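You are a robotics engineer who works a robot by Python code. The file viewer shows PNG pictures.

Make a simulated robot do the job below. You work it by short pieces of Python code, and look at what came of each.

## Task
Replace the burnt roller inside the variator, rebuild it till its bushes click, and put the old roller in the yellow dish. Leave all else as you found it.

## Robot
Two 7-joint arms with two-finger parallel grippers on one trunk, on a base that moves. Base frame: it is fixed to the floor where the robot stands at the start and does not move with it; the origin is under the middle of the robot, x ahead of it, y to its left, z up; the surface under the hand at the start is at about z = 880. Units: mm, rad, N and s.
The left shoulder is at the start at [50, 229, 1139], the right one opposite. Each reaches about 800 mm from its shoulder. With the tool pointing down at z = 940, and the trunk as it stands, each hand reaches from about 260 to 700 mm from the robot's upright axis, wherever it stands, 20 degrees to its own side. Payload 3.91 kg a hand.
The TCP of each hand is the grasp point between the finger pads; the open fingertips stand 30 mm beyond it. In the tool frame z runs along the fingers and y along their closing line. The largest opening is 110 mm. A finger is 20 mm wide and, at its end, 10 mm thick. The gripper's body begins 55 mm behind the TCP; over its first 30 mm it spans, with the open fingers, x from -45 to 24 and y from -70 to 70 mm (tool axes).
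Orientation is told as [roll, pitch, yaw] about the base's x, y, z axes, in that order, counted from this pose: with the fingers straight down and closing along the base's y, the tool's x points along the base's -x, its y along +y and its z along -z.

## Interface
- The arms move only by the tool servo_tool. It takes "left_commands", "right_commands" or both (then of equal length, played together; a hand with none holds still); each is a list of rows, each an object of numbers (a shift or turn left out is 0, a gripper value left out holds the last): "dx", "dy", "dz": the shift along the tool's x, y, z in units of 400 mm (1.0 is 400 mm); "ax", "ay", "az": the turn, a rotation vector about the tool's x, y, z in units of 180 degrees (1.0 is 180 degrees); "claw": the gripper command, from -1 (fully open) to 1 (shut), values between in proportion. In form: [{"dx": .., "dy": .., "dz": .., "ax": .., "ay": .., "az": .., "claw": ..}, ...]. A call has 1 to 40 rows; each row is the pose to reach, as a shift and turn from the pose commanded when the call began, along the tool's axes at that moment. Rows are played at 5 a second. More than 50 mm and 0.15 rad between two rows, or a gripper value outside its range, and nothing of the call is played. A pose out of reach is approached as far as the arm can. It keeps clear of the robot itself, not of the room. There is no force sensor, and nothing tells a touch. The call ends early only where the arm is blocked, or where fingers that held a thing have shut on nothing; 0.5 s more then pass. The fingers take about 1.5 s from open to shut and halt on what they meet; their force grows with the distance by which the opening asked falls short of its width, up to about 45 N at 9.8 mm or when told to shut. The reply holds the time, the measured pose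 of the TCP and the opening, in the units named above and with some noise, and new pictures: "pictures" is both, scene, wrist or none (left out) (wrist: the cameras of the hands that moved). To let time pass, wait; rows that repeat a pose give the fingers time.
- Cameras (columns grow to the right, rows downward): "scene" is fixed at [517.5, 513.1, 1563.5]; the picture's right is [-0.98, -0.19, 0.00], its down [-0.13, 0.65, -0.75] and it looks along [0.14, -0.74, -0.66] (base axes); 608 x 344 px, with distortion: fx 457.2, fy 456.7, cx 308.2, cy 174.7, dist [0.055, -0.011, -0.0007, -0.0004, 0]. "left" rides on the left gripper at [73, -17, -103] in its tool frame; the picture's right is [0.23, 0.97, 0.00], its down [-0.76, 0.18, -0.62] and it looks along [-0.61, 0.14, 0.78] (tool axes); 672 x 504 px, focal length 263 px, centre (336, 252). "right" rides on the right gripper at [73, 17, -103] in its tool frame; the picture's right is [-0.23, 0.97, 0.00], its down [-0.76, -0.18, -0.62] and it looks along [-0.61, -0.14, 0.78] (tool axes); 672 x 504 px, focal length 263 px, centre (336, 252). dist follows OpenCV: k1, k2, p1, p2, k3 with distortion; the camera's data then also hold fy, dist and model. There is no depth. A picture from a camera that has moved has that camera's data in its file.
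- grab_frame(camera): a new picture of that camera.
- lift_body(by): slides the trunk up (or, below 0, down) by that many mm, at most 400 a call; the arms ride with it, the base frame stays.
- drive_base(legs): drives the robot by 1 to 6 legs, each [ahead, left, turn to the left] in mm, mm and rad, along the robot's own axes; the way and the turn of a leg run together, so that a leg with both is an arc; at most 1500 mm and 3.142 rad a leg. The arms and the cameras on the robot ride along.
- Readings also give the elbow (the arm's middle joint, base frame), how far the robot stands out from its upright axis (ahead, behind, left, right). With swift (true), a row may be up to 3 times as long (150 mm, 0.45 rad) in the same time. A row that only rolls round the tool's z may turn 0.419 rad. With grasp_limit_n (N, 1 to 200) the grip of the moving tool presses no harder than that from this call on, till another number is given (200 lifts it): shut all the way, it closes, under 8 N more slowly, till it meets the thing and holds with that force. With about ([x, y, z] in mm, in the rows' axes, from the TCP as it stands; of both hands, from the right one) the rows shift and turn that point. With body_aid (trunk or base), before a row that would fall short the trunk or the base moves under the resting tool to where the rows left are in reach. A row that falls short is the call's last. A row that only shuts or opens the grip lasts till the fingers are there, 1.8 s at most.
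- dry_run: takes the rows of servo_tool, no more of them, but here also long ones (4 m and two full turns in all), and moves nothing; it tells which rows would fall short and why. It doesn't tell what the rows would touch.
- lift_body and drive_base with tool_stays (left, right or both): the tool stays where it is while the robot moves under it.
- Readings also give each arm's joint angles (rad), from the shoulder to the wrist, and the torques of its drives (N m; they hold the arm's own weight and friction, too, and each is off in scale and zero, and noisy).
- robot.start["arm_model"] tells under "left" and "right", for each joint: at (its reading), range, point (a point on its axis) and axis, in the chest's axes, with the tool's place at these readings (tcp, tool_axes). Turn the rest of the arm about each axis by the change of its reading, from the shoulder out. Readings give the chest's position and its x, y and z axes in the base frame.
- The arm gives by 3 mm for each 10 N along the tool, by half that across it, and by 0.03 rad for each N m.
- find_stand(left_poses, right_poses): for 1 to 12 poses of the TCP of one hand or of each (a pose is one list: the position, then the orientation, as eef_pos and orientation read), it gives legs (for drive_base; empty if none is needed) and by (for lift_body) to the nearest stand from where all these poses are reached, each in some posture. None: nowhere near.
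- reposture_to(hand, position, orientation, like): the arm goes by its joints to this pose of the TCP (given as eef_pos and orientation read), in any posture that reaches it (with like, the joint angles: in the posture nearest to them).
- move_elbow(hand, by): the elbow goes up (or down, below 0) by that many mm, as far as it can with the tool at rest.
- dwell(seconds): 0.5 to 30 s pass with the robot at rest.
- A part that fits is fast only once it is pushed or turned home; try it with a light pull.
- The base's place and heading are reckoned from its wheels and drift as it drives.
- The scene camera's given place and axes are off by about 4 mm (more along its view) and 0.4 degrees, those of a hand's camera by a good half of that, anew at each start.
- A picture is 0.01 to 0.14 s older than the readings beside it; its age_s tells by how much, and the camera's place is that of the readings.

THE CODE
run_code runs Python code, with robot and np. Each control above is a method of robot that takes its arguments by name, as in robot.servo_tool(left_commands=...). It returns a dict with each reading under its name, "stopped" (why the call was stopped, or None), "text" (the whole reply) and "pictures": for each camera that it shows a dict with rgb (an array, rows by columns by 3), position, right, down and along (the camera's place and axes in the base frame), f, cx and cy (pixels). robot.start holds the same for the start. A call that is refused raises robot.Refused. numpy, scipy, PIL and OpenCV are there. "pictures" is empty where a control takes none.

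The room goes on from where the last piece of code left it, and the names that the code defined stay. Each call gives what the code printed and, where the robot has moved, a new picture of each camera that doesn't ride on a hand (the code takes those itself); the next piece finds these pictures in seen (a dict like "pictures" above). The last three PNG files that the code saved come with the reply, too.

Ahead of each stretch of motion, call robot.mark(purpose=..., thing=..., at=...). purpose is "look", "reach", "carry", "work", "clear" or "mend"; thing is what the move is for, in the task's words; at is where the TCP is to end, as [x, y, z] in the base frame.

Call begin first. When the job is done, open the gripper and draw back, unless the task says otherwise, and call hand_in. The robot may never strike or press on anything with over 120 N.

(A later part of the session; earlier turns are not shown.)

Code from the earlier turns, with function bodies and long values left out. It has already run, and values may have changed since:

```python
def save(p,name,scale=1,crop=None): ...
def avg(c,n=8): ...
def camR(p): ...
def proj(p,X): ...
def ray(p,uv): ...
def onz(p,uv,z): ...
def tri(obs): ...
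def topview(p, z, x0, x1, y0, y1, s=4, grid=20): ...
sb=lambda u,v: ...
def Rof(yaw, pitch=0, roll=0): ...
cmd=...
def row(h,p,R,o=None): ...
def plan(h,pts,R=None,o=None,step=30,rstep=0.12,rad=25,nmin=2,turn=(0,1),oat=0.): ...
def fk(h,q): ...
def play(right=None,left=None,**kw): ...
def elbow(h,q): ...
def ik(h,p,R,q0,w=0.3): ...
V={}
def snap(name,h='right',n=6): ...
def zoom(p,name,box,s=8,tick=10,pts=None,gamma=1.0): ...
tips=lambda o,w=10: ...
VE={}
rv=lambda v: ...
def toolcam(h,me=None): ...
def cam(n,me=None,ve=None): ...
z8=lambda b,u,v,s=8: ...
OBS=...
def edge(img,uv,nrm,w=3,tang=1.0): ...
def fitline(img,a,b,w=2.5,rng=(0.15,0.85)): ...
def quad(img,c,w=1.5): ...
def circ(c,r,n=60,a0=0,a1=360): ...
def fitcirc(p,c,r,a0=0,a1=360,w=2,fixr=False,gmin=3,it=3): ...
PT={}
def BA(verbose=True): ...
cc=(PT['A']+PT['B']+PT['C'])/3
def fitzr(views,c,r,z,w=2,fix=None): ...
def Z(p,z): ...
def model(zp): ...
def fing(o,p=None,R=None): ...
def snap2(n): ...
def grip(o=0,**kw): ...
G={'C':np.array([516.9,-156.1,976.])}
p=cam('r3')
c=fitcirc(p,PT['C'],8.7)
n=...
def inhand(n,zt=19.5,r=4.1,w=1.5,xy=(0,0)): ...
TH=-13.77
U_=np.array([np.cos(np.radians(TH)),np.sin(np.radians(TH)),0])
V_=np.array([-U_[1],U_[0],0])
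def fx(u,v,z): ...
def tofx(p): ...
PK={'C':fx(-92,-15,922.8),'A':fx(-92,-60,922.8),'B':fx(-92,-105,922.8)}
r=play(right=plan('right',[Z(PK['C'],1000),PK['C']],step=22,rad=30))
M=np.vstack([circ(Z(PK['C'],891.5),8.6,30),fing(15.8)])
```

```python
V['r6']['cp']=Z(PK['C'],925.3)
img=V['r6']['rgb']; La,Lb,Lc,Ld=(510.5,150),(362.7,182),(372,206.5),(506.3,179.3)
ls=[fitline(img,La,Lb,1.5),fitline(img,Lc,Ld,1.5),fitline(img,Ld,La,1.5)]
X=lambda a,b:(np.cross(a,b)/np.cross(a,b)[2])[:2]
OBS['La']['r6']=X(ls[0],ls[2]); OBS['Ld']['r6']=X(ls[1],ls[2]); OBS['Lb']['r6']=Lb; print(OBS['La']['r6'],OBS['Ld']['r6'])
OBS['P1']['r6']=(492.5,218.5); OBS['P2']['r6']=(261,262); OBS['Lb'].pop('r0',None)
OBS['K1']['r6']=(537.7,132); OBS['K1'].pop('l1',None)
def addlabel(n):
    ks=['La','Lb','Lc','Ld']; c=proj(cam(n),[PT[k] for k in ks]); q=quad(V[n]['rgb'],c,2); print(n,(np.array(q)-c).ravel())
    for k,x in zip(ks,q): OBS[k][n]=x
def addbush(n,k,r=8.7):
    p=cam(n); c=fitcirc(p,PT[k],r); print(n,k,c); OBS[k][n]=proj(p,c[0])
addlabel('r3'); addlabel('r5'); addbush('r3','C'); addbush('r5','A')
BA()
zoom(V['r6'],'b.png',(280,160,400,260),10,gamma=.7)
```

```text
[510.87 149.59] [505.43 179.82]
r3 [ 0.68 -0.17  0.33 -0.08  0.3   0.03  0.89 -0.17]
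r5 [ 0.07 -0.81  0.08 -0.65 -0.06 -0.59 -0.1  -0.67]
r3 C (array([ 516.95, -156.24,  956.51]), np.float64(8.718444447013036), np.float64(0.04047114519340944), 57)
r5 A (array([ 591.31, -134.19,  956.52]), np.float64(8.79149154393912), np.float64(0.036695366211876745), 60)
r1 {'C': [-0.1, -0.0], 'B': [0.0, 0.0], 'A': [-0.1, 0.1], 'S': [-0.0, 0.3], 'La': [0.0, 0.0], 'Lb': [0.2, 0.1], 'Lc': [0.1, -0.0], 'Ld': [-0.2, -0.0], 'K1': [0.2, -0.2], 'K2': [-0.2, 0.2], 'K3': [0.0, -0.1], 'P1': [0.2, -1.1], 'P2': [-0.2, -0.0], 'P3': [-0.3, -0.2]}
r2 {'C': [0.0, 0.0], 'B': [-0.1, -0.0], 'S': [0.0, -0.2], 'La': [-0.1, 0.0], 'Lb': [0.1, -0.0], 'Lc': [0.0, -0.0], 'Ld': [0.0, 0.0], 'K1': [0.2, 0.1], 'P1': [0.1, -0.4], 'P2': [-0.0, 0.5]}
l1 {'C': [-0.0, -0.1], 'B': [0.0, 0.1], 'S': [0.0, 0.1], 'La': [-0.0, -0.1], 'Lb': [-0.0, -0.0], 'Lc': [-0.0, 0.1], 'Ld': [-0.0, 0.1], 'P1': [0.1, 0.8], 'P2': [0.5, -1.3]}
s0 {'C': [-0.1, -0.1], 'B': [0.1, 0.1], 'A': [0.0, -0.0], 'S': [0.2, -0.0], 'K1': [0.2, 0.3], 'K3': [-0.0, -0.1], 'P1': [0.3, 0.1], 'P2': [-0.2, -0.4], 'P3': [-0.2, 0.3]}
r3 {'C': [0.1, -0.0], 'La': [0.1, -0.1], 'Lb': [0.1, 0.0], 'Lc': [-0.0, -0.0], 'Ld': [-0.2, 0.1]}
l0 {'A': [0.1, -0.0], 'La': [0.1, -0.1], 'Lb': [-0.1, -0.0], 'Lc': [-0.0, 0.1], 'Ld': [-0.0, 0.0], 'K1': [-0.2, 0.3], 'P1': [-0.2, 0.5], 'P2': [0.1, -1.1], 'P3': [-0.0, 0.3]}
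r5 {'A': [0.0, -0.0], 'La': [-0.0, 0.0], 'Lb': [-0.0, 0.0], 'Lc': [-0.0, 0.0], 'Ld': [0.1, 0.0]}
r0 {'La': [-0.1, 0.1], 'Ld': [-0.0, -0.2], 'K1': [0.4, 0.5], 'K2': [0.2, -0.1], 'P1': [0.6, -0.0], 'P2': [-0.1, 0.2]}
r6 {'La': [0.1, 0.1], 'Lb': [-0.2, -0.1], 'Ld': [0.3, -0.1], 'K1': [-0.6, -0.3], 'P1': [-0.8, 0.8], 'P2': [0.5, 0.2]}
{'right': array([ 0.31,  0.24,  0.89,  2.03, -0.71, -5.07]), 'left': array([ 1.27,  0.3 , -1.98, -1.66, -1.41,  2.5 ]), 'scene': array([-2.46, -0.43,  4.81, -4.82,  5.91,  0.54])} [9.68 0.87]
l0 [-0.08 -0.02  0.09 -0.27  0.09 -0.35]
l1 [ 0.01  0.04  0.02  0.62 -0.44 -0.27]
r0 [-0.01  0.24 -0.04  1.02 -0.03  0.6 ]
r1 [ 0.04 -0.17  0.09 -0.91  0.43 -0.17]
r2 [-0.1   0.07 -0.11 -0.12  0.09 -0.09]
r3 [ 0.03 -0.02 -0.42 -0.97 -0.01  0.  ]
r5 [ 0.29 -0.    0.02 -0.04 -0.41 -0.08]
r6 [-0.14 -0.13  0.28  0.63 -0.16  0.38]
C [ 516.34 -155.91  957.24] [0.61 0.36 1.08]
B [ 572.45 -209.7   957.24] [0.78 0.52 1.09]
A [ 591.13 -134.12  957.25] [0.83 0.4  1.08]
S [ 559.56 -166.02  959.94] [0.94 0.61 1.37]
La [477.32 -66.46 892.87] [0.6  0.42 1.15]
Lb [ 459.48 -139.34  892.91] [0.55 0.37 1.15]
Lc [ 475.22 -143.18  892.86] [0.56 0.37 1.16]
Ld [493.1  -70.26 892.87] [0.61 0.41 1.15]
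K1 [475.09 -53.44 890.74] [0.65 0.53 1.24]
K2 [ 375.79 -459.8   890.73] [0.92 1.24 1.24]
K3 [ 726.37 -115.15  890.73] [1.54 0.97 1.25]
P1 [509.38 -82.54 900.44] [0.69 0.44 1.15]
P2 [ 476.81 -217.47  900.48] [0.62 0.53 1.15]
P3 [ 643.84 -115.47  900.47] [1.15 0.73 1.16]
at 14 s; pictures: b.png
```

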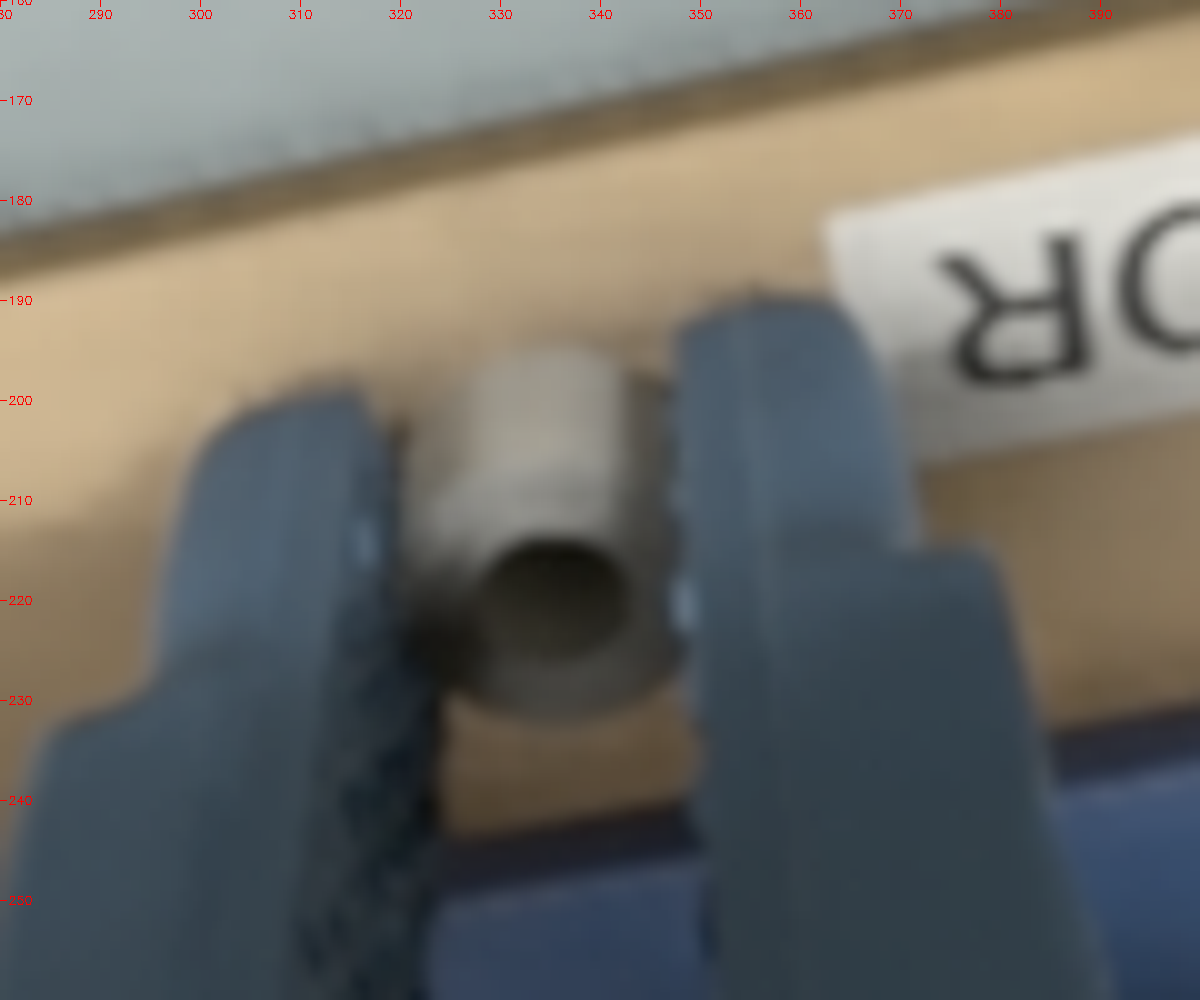

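```python
cc=(PT['A']+PT['B']+PT['C'])/3
for k in PK: PK[k][2]=925.0
PK['A'],PK['B']=PK['A'],PK['B']
YW={'C':-14,'A':6,'B':-34}
G['A']=Z(PT['A'],976.3); G['B']=Z(PT['B'],976.3)
robot.mark(purpose='clear',thing='first bush',at=PK['C'].tolist())
r=play(right=[(PK['C'],Rof(-14),30)])
robot.mark(purpose='reach',thing='second bush',at=G['A'].tolist())
pl=plan('right',[Z(PK['C'],1012),Z(G['A'],1012),G['A']],R=Rof(YW['A']),step=25,rad=20,turn=(0.2,0.8))
d=robot.dry_run(right_commands=[row('right',*x) for x in pl]); print(d['text'])
if 'every row' in d['text']:
    r=play(right=pl); snap2('7'); print(inhand('r7',19,8.7,2),inhand('r7',19))
    save(V['r7'],'b.png',2)
```

```text
right cmd [ 467.38 -159.44  925.  ] meas-cmd [-0.08  0.24  0.1 ] fk-cmd [-0.38 -0.52  0.2 ] ori [ -0.17   0.   -14.04] open 29.6
   q [1.918, 0.597, -2.112, 1.742, -1.33, 1.201, -1.876] tau [14.15, -0.08, 5.44, -1.36, 0.03, -0.04, -0.01]
   t 14.8 stopped None chest [0.2, 0.2, 1138.9] [-359.0, 144.0]
every row is in reach
right cmd [ 591.13 -134.12  976.3 ] meas-cmd [0.27 0.72 1.5 ] fk-cmd [0.34 0.44 0.15] ori [-0.23  0.29  6.07] open 29.6
   q [1.815, 0.291, -1.974, 1.026, -1.197, 1.424, -2.588] tau [17.01, 0.44, 4.51, -1.83, 0.03, -0.11, 0.01]
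   t 17.8 stopped None chest [-0.5, -0.3, 1138.6] [-359.0, 144.0]
(array([ 0.23, -0.33, 19.  ]), np.float64(8.73), np.float64(0.05), 58) (array([ 0.29, -0.26, 19.  ]), np.float64(4.08), np.float64(0.02), 60)
at 18 s; pictures: scene, b.png
```

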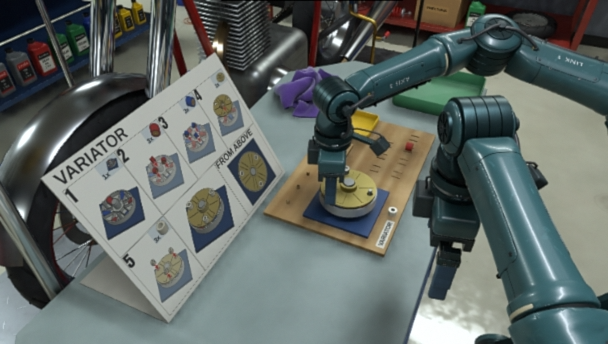

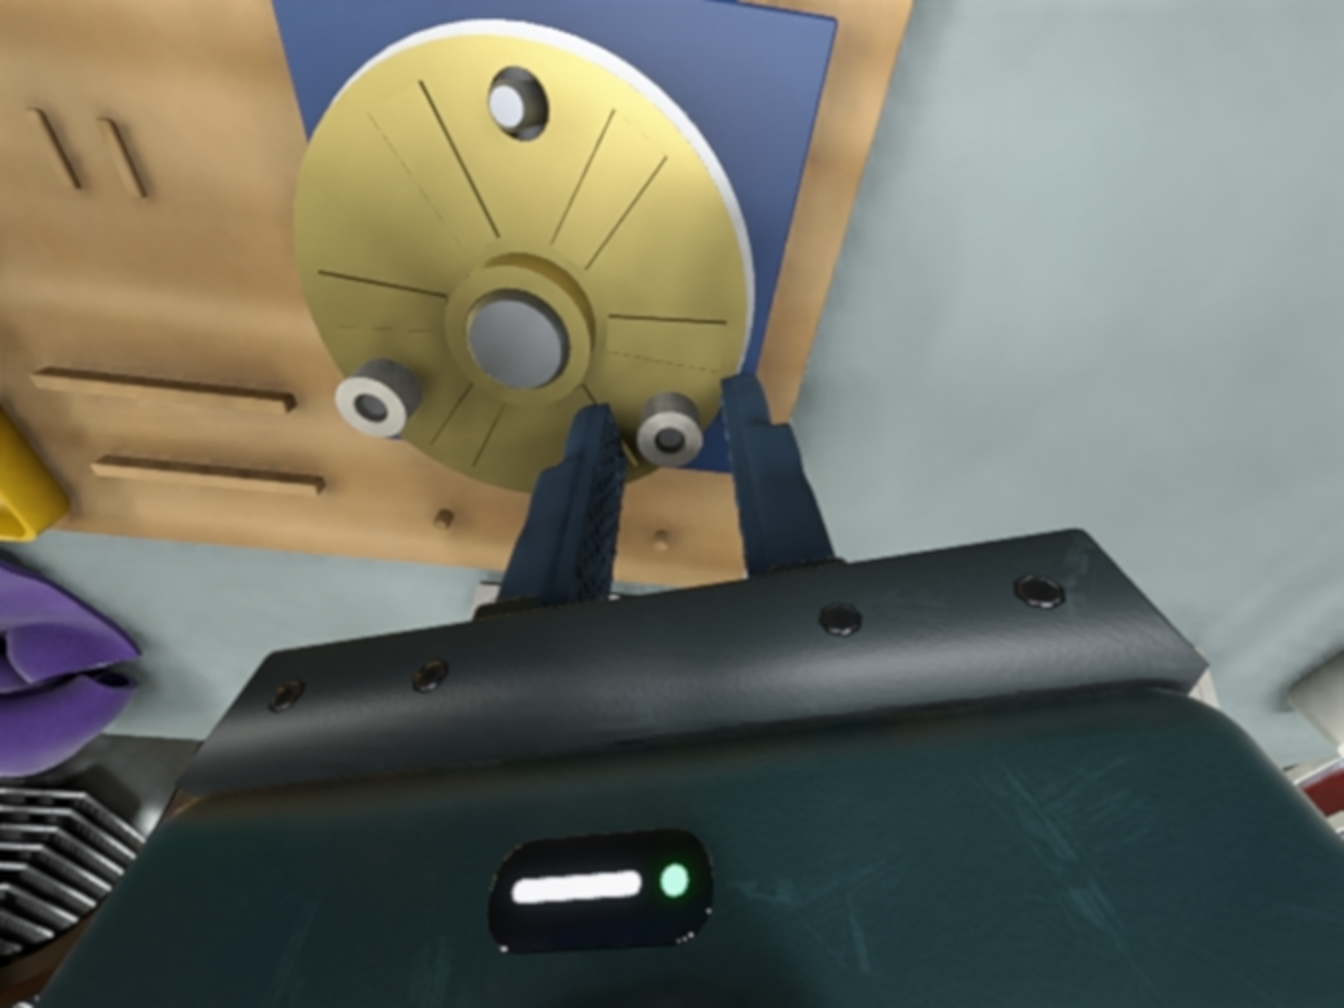

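```python
r=grip(0); snap('r8'); print(inhand('r8',19))
robot.mark(purpose='work',thing='second bush',at=Z(G['A'],1004).tolist())
r=play(right=plan('right',[Z(G['A'],1004)],step=6))
snap2('9'); print(inhand('r9',19))
save(V['r9'],'b.png',2)
```

```text
right cmd [ 591.13 -134.12  976.3 ] meas-cmd [0.27 0.32 1.6 ] fk-cmd [ 0.47 -0.17  0.51] ori [0.   0.29 5.96] open 15.5
   q [1.815, 0.295, -1.972, 1.028, -1.196, 1.422, -2.59] tau [16.93, 0.85, 4.83, -1.87, 0.12, -0.14, -0.04]
   t 18.8 stopped None chest [-0.5, -0.3, 1138.6] [-359.0, 144.0]
(array([ 0.25,  0.05, 19.  ]), np.float64(4.14), np.float64(0.03), 60)
right cmd [ 591.13 -134.12 1004.  ] meas-cmd [-1.03  0.12 -0.2 ] fk-cmd [-0.77  0.49  0.15] ori [0.11 0.29 5.96] open 15.5
   q [1.854, 0.293, -1.951, 1.018, -1.182, 1.475, -2.595] tau [16.9, 0.36, 4.89, -1.63, 0.01, -0.04, 0.0]
   t 20.5 stopped None chest [-0.6, -0.3, 1138.6] [-359.0, 144.0]
(array([ 0.13, -0.03, 19.  ]), np.float64(4.05), np.float64(0.03), 60)
at 21 s; pictures: scene, b.png
```

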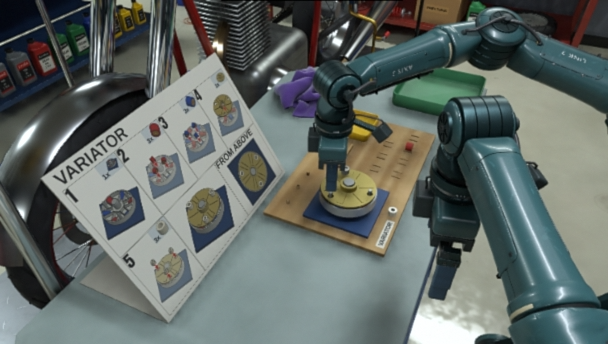

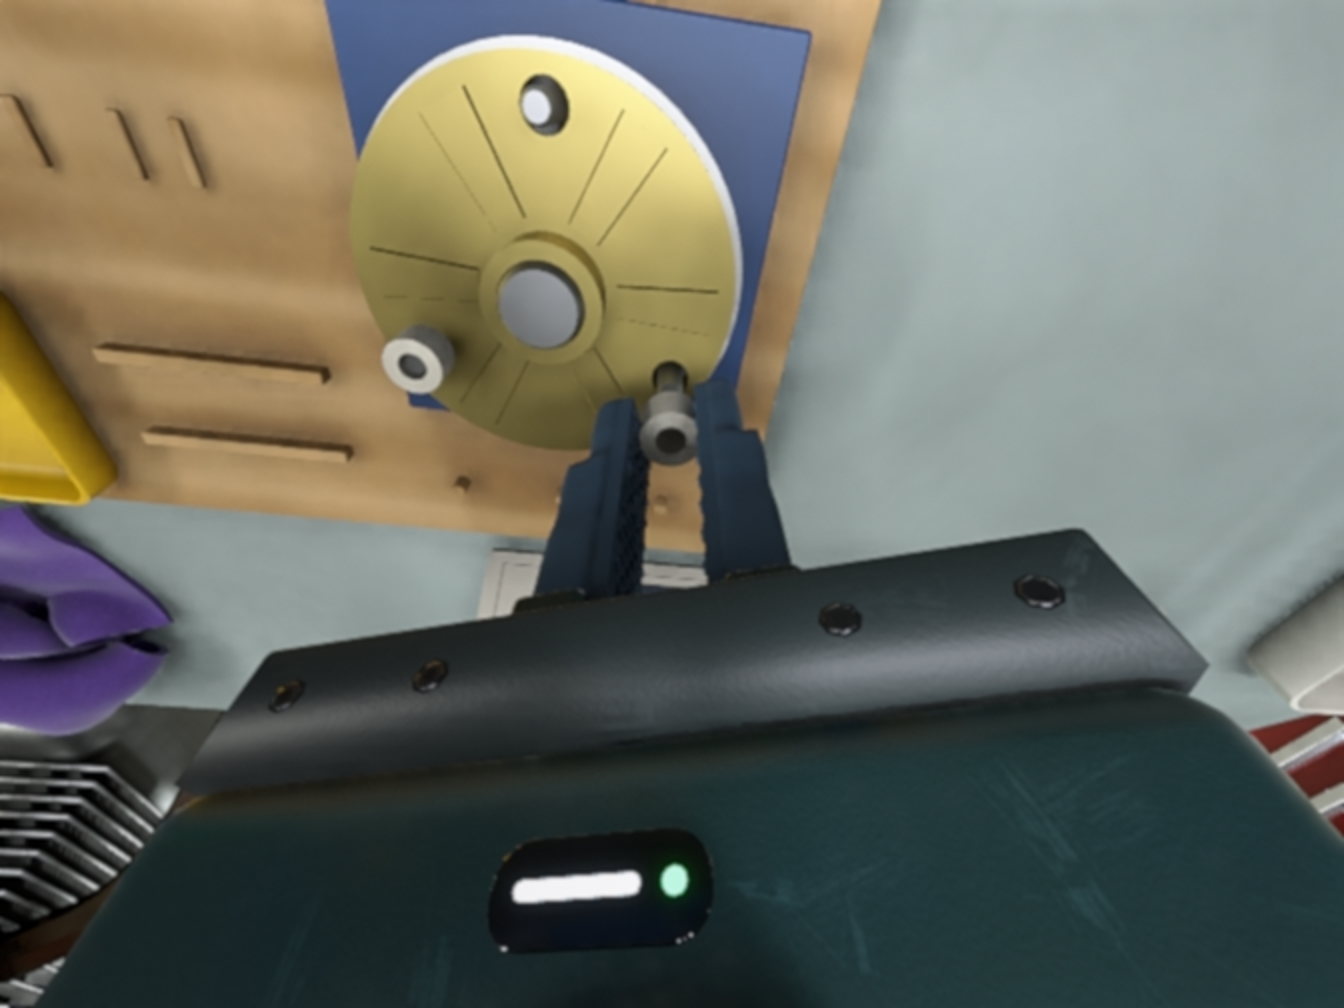

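```python
def go(pts,**kw):
    pl=plan('right',pts,**kw); d=robot.dry_run(right_commands=[row('right',*x) for x in pl])
    if 'every row' not in d['text']: raise RuntimeError(d['text'])
    r=play(right=pl)
    if r['stopped']: raise RuntimeError('stopped')
    return r
PK['A'][2]=926.0
robot.mark(purpose='carry',thing='second bush',at=PK['A'].tolist())
r=go([Z(PK['A'],1006),PK['A']],R=Rof(-14),step=25,rad=28,turn=(0,0.7))
snap('r10'); print(inhand('r10',19))
robot.mark(purpose='clear',thing='second bush',at=PK['A'].tolist())
r=grip(30)
robot.mark(purpose='reach',thing='third bush',at=G['B'].tolist())
r=go([Z(PK['A'],1012),Z(G['B'],1012),G['B']],R=Rof(YW['B']),step=25,rad=20,turn=(0.2,0.8))
snap2('11'); print(inhand('r11',19,8.7,2),inhand('r11',19))
save(V['r10'],'a.png',2); save(V['r11'],'b.png',2)
```

```text
right cmd [ 456.67 -203.14  926.  ] meas-cmd [-0.07 -0.86  0.6 ] fk-cmd [-0.09 -0.57  0.02] ori [ -0.17  -0.11 -13.87] open 15.5
   q [1.962, 0.724, -2.162, 1.813, -1.354, 1.199, -1.937] tau [12.78, -1.17, 5.5, -1.44, 0.04, -0.04, -0.05]
   t 23.3 stopped None chest [-0.4, -0.4, 1139.1] [-359.0, 144.0]
(array([ 0.14,  0.05, 19.  ]), np.float64(4.0), np.float64(0.05), 60)
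right cmd [ 456.67 -203.14  926.  ] meas-cmd [-0.07  0.84  0.2 ] fk-cmd [ 0.02 -0.01  0.3 ] ori [ -0.17  -0.11 -13.87] open 29.7
   q [1.962, 0.723, -2.161, 1.813, -1.354, 1.199, -1.936] tau [12.73, -1.54, 5.67, -1.45, -0.01, -0.01, -0.09]
   t 23.9 stopped None chest [-0.5, -0.3, 1139.0] [-359.0, 144.0]
right cmd [ 572.45 -209.7   976.3 ] meas-cmd [-0.15  0.3   0.8 ] fk-cmd [-0.22 -0.62 -0.17] ori [  0.     0.11 -33.8 ] open 29.7
   q [1.906, 0.496, -2.091, 1.216, -1.162, 1.358, -1.953] tau [16.77, -0.35, 4.95, -2.04, 0.0, -0.11, 0.03]
   t 27.0 stopped None chest [-0.5, -0.3, 1138.9] [-359.0, 144.0]
(array([-0.06,  0.17, 19.  ]), np.float64(8.66), np.float64(0.06), 60) (array([ 0.01,  0.13, 19.  ]), np.float64(4.08), np.float64(0.03), 60)
at 27 s; pictures: scene, a.png, b.png
```

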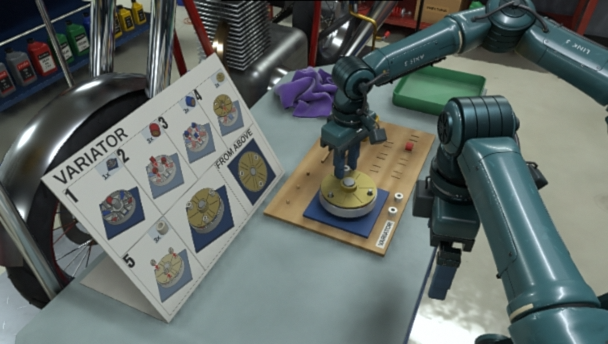

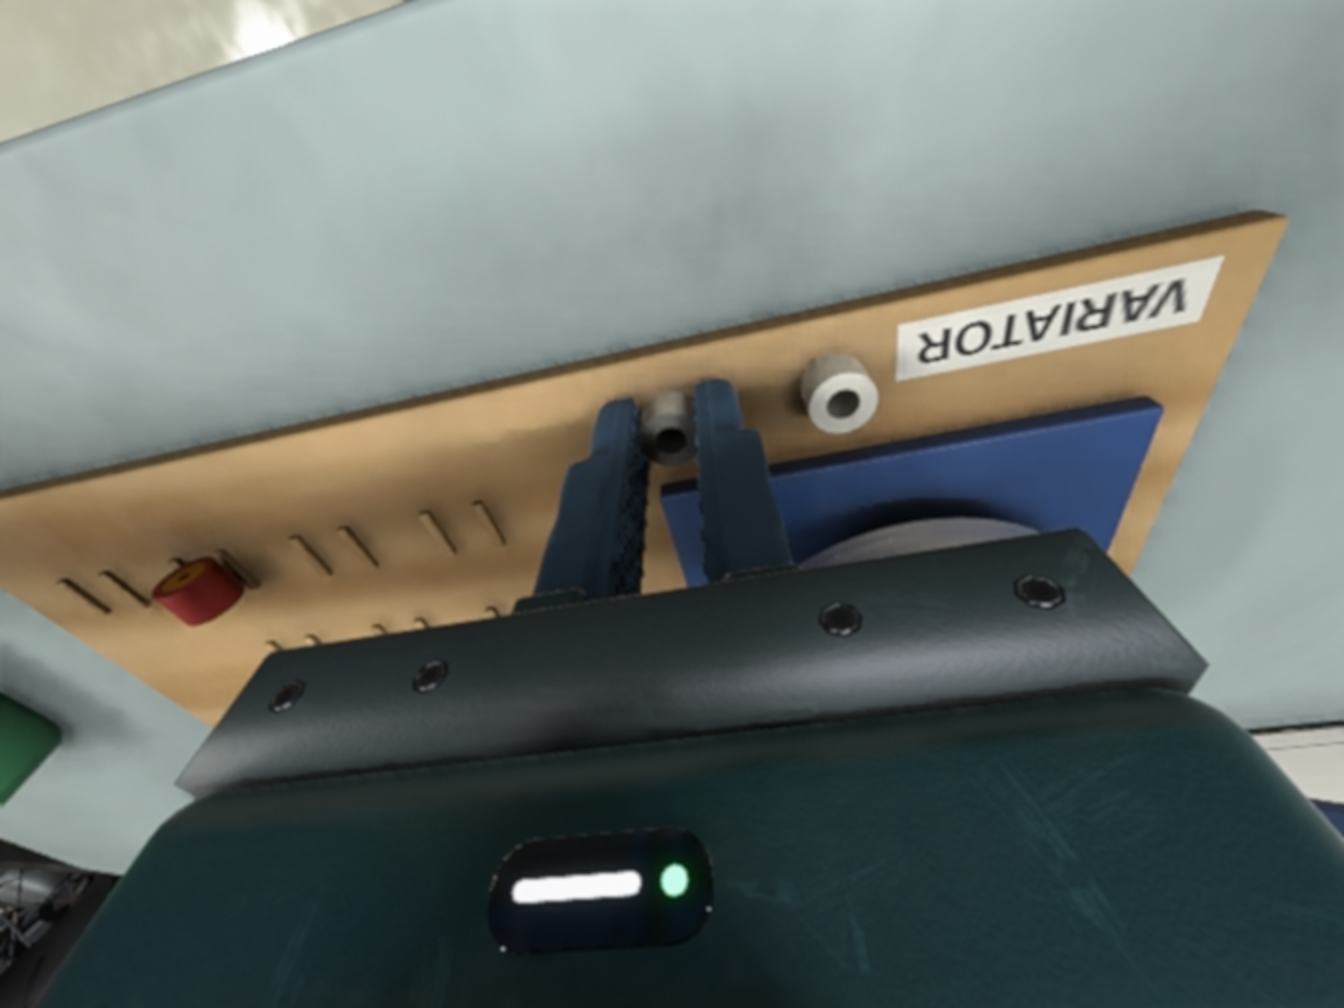

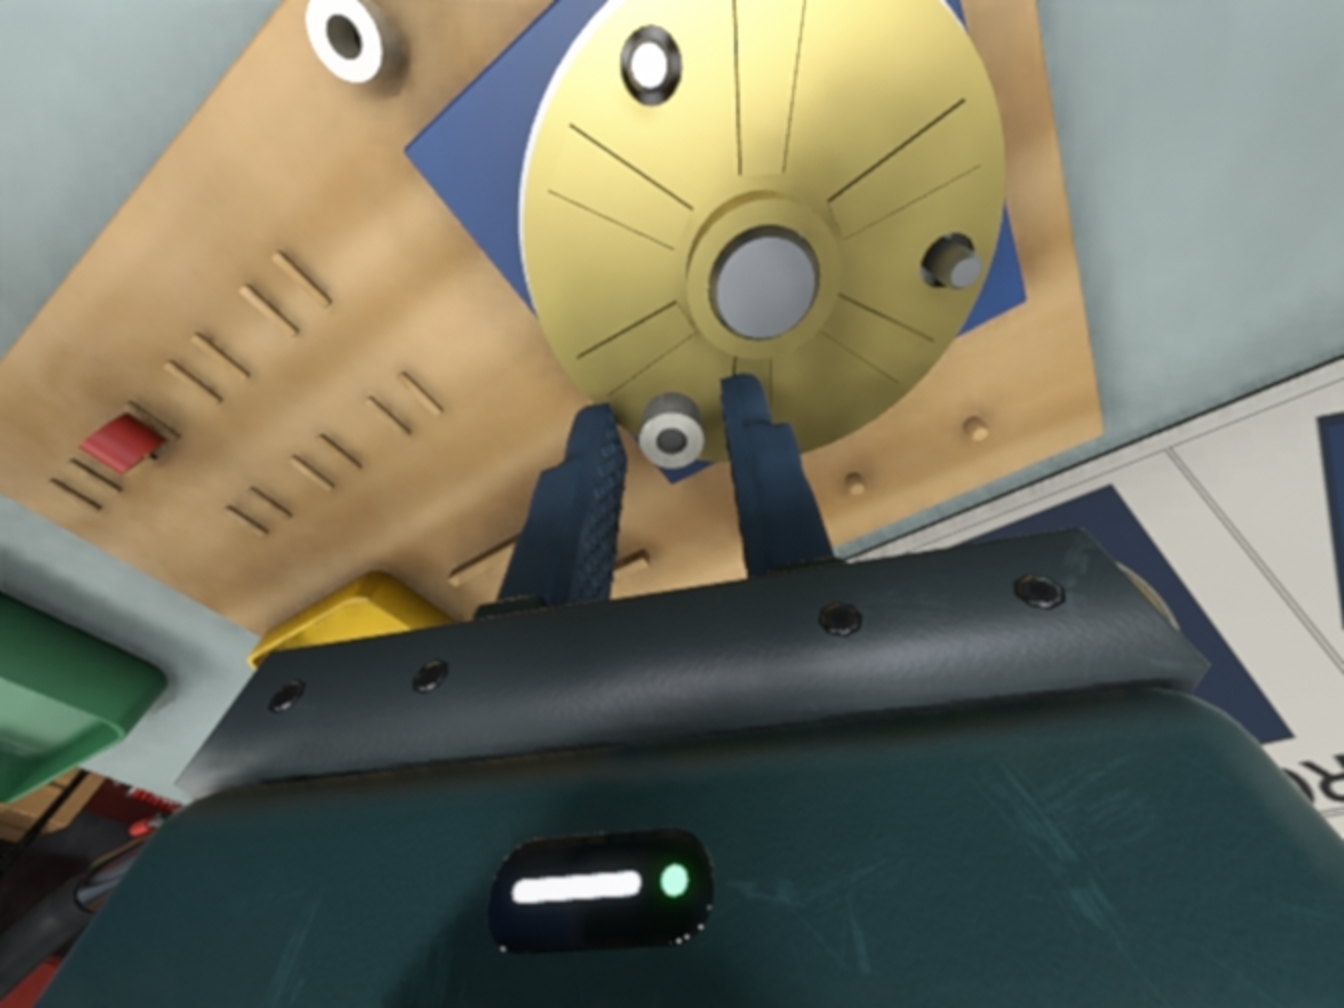

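```python
r=grip(0); snap('r12'); print(inhand('r12',19))
robot.mark(purpose='work',thing='third bush',at=Z(G['B'],1004).tolist())
r=go([Z(G['B'],1004)],step=6)
snap2('13'); ih=inhand('r13',19); print(ih)
save(V['r13'],'a.png',2)
assert r['right_opening']>14 and np.linalg.norm(ih[0][:2])<1
PK['B'][2]=925.7
robot.mark(purpose='carry',thing='third bush',at=PK['B'].tolist())
r=go([Z(PK['B'],1004),PK['B']],R=Rof(-14),step=25,rad=35,turn=(0,0.7))
snap('r14'); print(inhand('r14',19))
robot.mark(purpose='clear',thing='third bush',at=PK['B'].tolist())
r=grip(30)
G['P']=Z(cc,976.5)
robot.mark(purpose='reach',thing='variator plate',at=G['P'].tolist())
r=go([Z(PK['B'],1012),Z(cc,1012),G['P']],o=46,oat=0.25,step=25,rad=20)
snap2('15'); print(inhand('r15',20,16.8,2))
save(V['r14'],'b.png',2); save(V['r15'],'c.png',2)
```

```text
right cmd [ 572.45 -209.7   976.3 ] meas-cmd [-0.15  0.4   1.  ] fk-cmd [-0.11  0.2  -0.07] ori [  0.     0.11 -33.8 ] open 15.3
   q [1.906, 0.494, -2.091, 1.215, -1.161, 1.358, -1.953] tau [15.6, -1.73, 5.23, -2.4, 0.04, 0.08, -0.07]
   t 27.9 stopped None chest [-0.5, -0.3, 1138.9] [-359.0, 144.0]
(array([ 0.06,  0.08, 19.  ]), np.float64(4.12), np.float64(0.03), 58)
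right cmd [ 572.45 -209.7  1004.  ] meas-cmd [-0.55  0.2   0.  ] fk-cmd [ 0.08 -0.02 -0.12] ori [  0.     0.06 -33.8 ] open 15.3
   q [1.944, 0.494, -2.068, 1.201, -1.147, 1.414, -1.962] tau [16.25, -1.7, 5.18, -2.44, 0.09, 0.05, -0.07]
   t 29.6 stopped None chest [-0.5, -0.3, 1138.9] [-359.0, 144.0]
(array([ 0.03, -0.  , 19.  ]), np.float64(4.07), np.float64(0.02), 60)
right cmd [ 445.96 -246.85  925.7 ] meas-cmd [-0.56  0.15  1.8 ] fk-cmd [0.15 0.65 0.36] ori [ -0.06  -0.06 -14.38] open 15.3
   q [1.977, 0.862, -2.173, 1.861, -1.395, 1.229, -2.004] tau [11.59, -2.06, 5.1, -0.71, -0.07, -0.2, 0.01]
   t 32.1 stopped None chest [-0.5, -0.3, 1138.9] [-359.0, 144.0]
(array([ 0.04,  0.  , 19.  ]), np.float64(3.96), np.float64(0.02), 60)
right cmd [ 445.96 -246.85  925.7 ] meas-cmd [-0.66  0.15  1.7 ] fk-cmd [-0.09  0.09 -0.05] ori [ -0.17  -0.17 -13.69] open 30.6
   q [1.976, 0.864, -2.173, 1.861, -1.395, 1.229, -2.012] tau [11.99, -1.94, 5.65, -1.16, 0.03, 0.0, 0.04]
   t 32.7 stopped None chest [-0.5, -0.3, 1138.9] [-359.0, 144.0]
right cmd [ 559.97 -166.58  976.5 ] meas-cmd [-0.97  1.08  0.6 ] fk-cmd [-0.22  0.55  0.2 ] ori [ -0.17  -0.23 -13.69] open 45.6
   q [1.89, 0.447, -2.03, 1.276, -1.201, 1.365, -2.176] tau [15.8, -0.12, 5.4, -2.17, -0.05, -0.13, -0.08]
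   t 35.8 stopped None chest [-0.5, 0.4, 1139.9] [-359.0, 144.0]
(array([-0.04, -0.66, 20.  ]), np.float64(16.91), np.float64(0.06), 60)
at 36 s; pictures: scene, a.png, b.png, c.png
```

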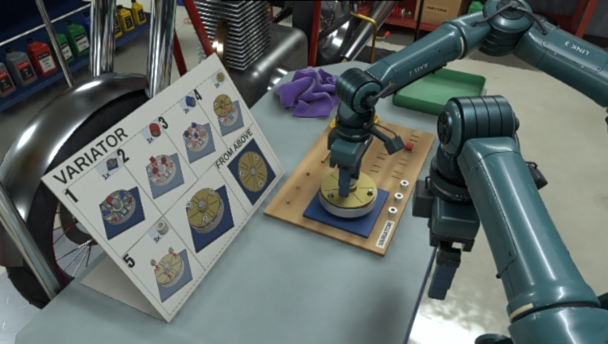

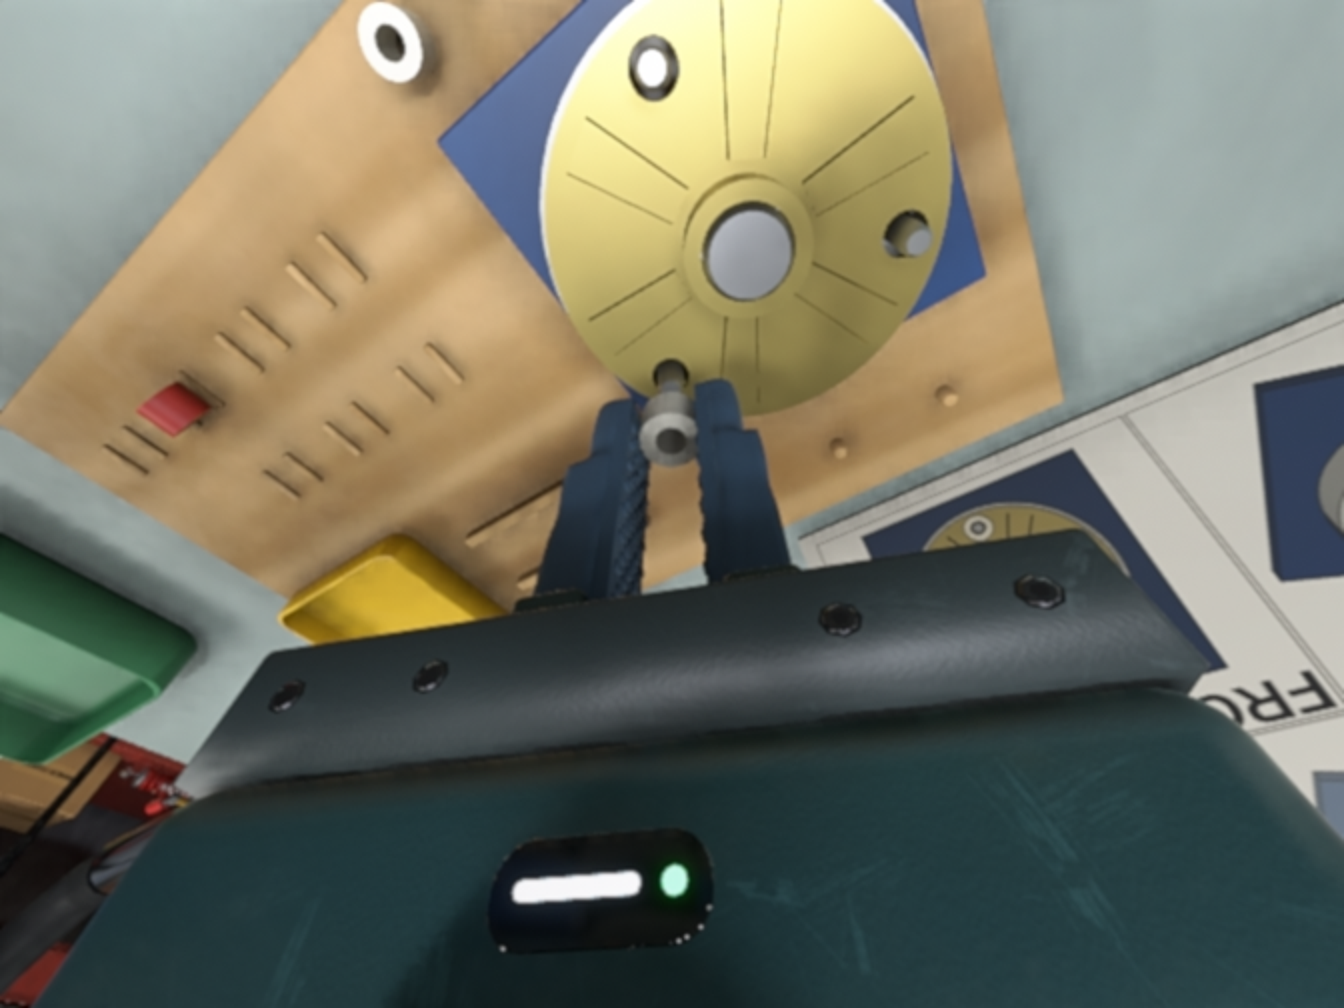

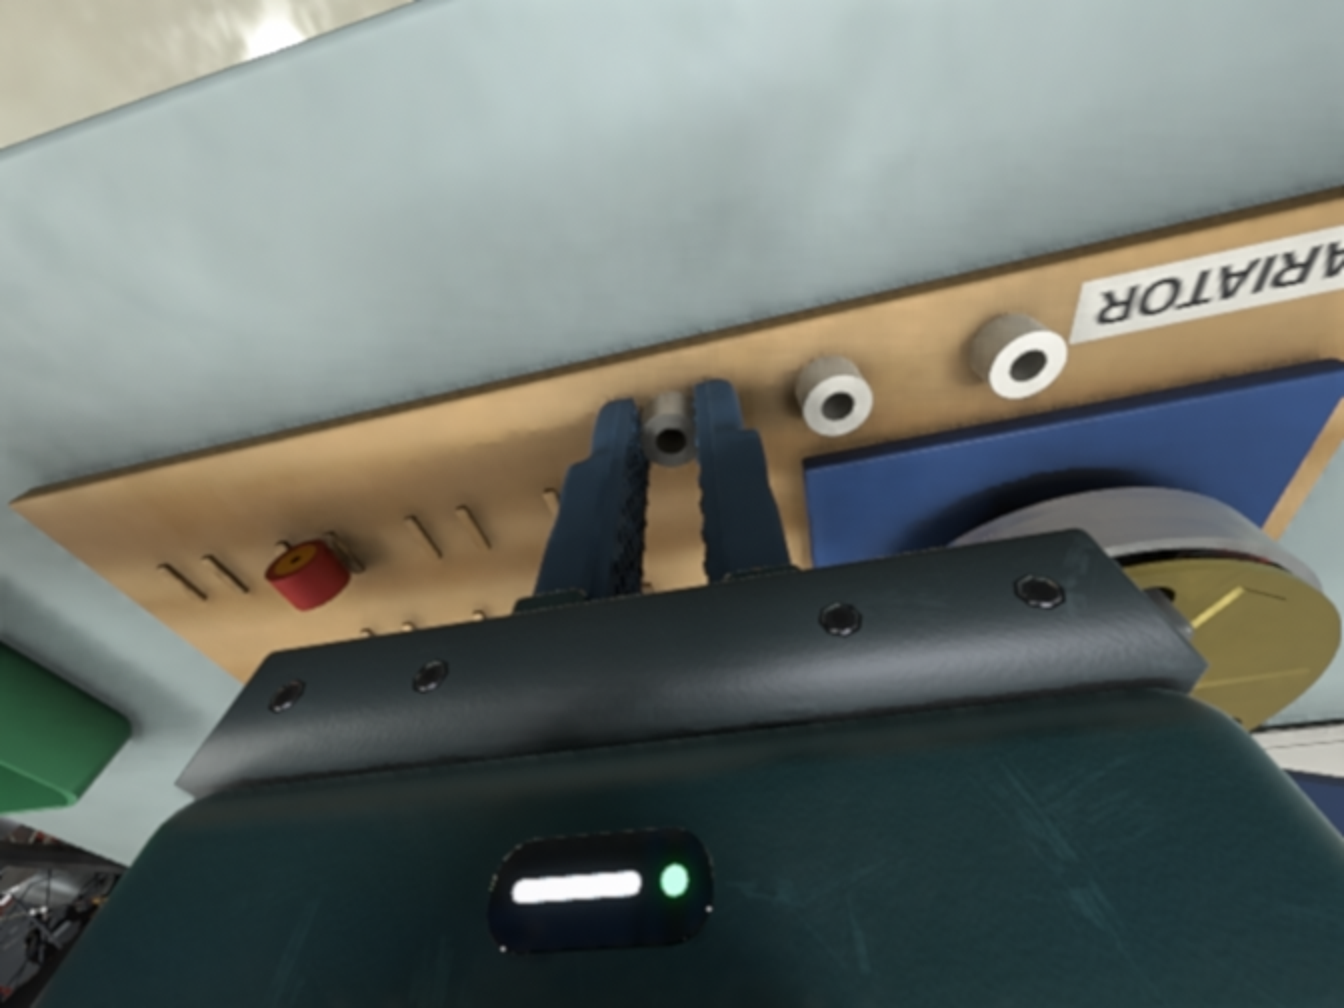

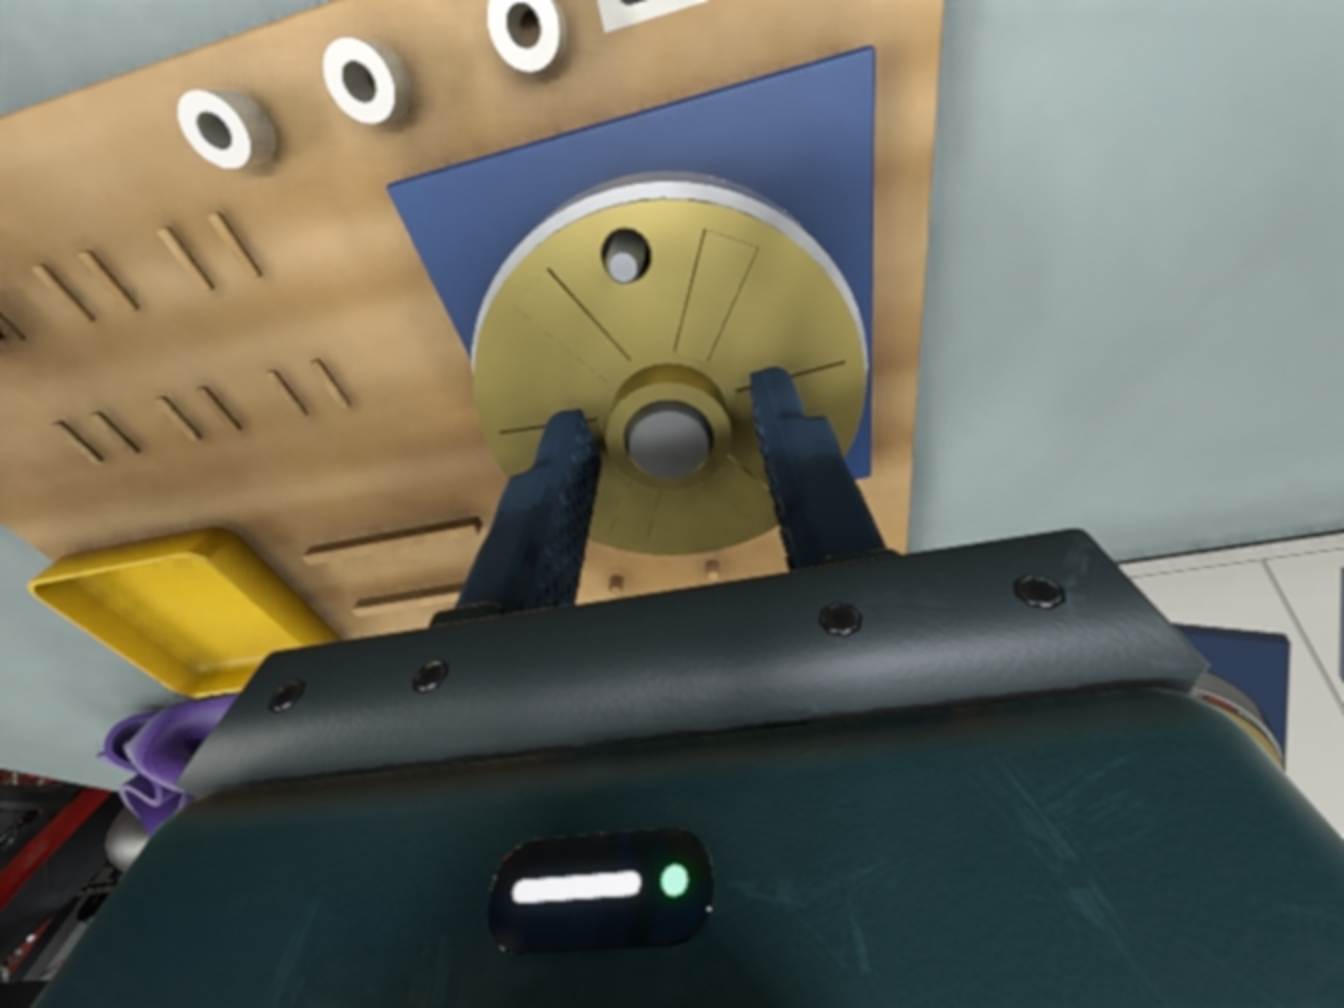

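```python
r=grip(0); snap2('16'); print(inhand('r16',20,16.8,2))
robot.mark(purpose='carry',thing='variator plate',at=Z(cc,1018).tolist())
r=go([Z(cc,1018)],step=7)
snap2('17'); print(inhand('r17',20,16.8,2))
save(V['r17'],'a.png',2); zoom(V['l17'],'b.png',(0,130,200,290),6); zoom(V['r7'],'c.png',(0,170,180,270),7)
```

```text
right cmd [ 559.97 -166.58  976.5 ] meas-cmd [-0.87  0.88  0.6 ] fk-cmd [-0.3   0.28 -0.82] ori [ -0.11  -0.29 -13.75] open 33.3
   q [1.888, 0.447, -2.03, 1.276, -1.203, 1.365, -2.178] tau [16.0, -0.36, 5.29, -1.85, 0.07, -0.06, -0.02]
   t 36.8 stopped None chest [-0.6, 0.4, 1139.9] [-359.0, 144.0]
(array([ 0.17,  0.1 , 20.  ]), np.float64(16.87), np.float64(0.07), 60)
right cmd [ 559.97 -166.58 1018.  ] meas-cmd [-0.17  0.28  0.2 ] fk-cmd [ 0.09  0.53 -0.48] ori [ -0.06  -0.23 -13.64] open 33.7
   q [1.962, 0.438, -2.025, 1.251, -1.148, 1.431, -2.199] tau [17.77, -1.14, 6.08, -2.74, 0.09, 0.04, 0.01]
   t 38.8 stopped None chest [0.5, 0.2, 1138.8] [-359.0, 144.0]
(array([ 0.11,  0.06, 20.  ]), np.float64(16.96), np.float64(0.06), 58)
at 39 s; pictures: scene, a.png, b.png, c.png
```

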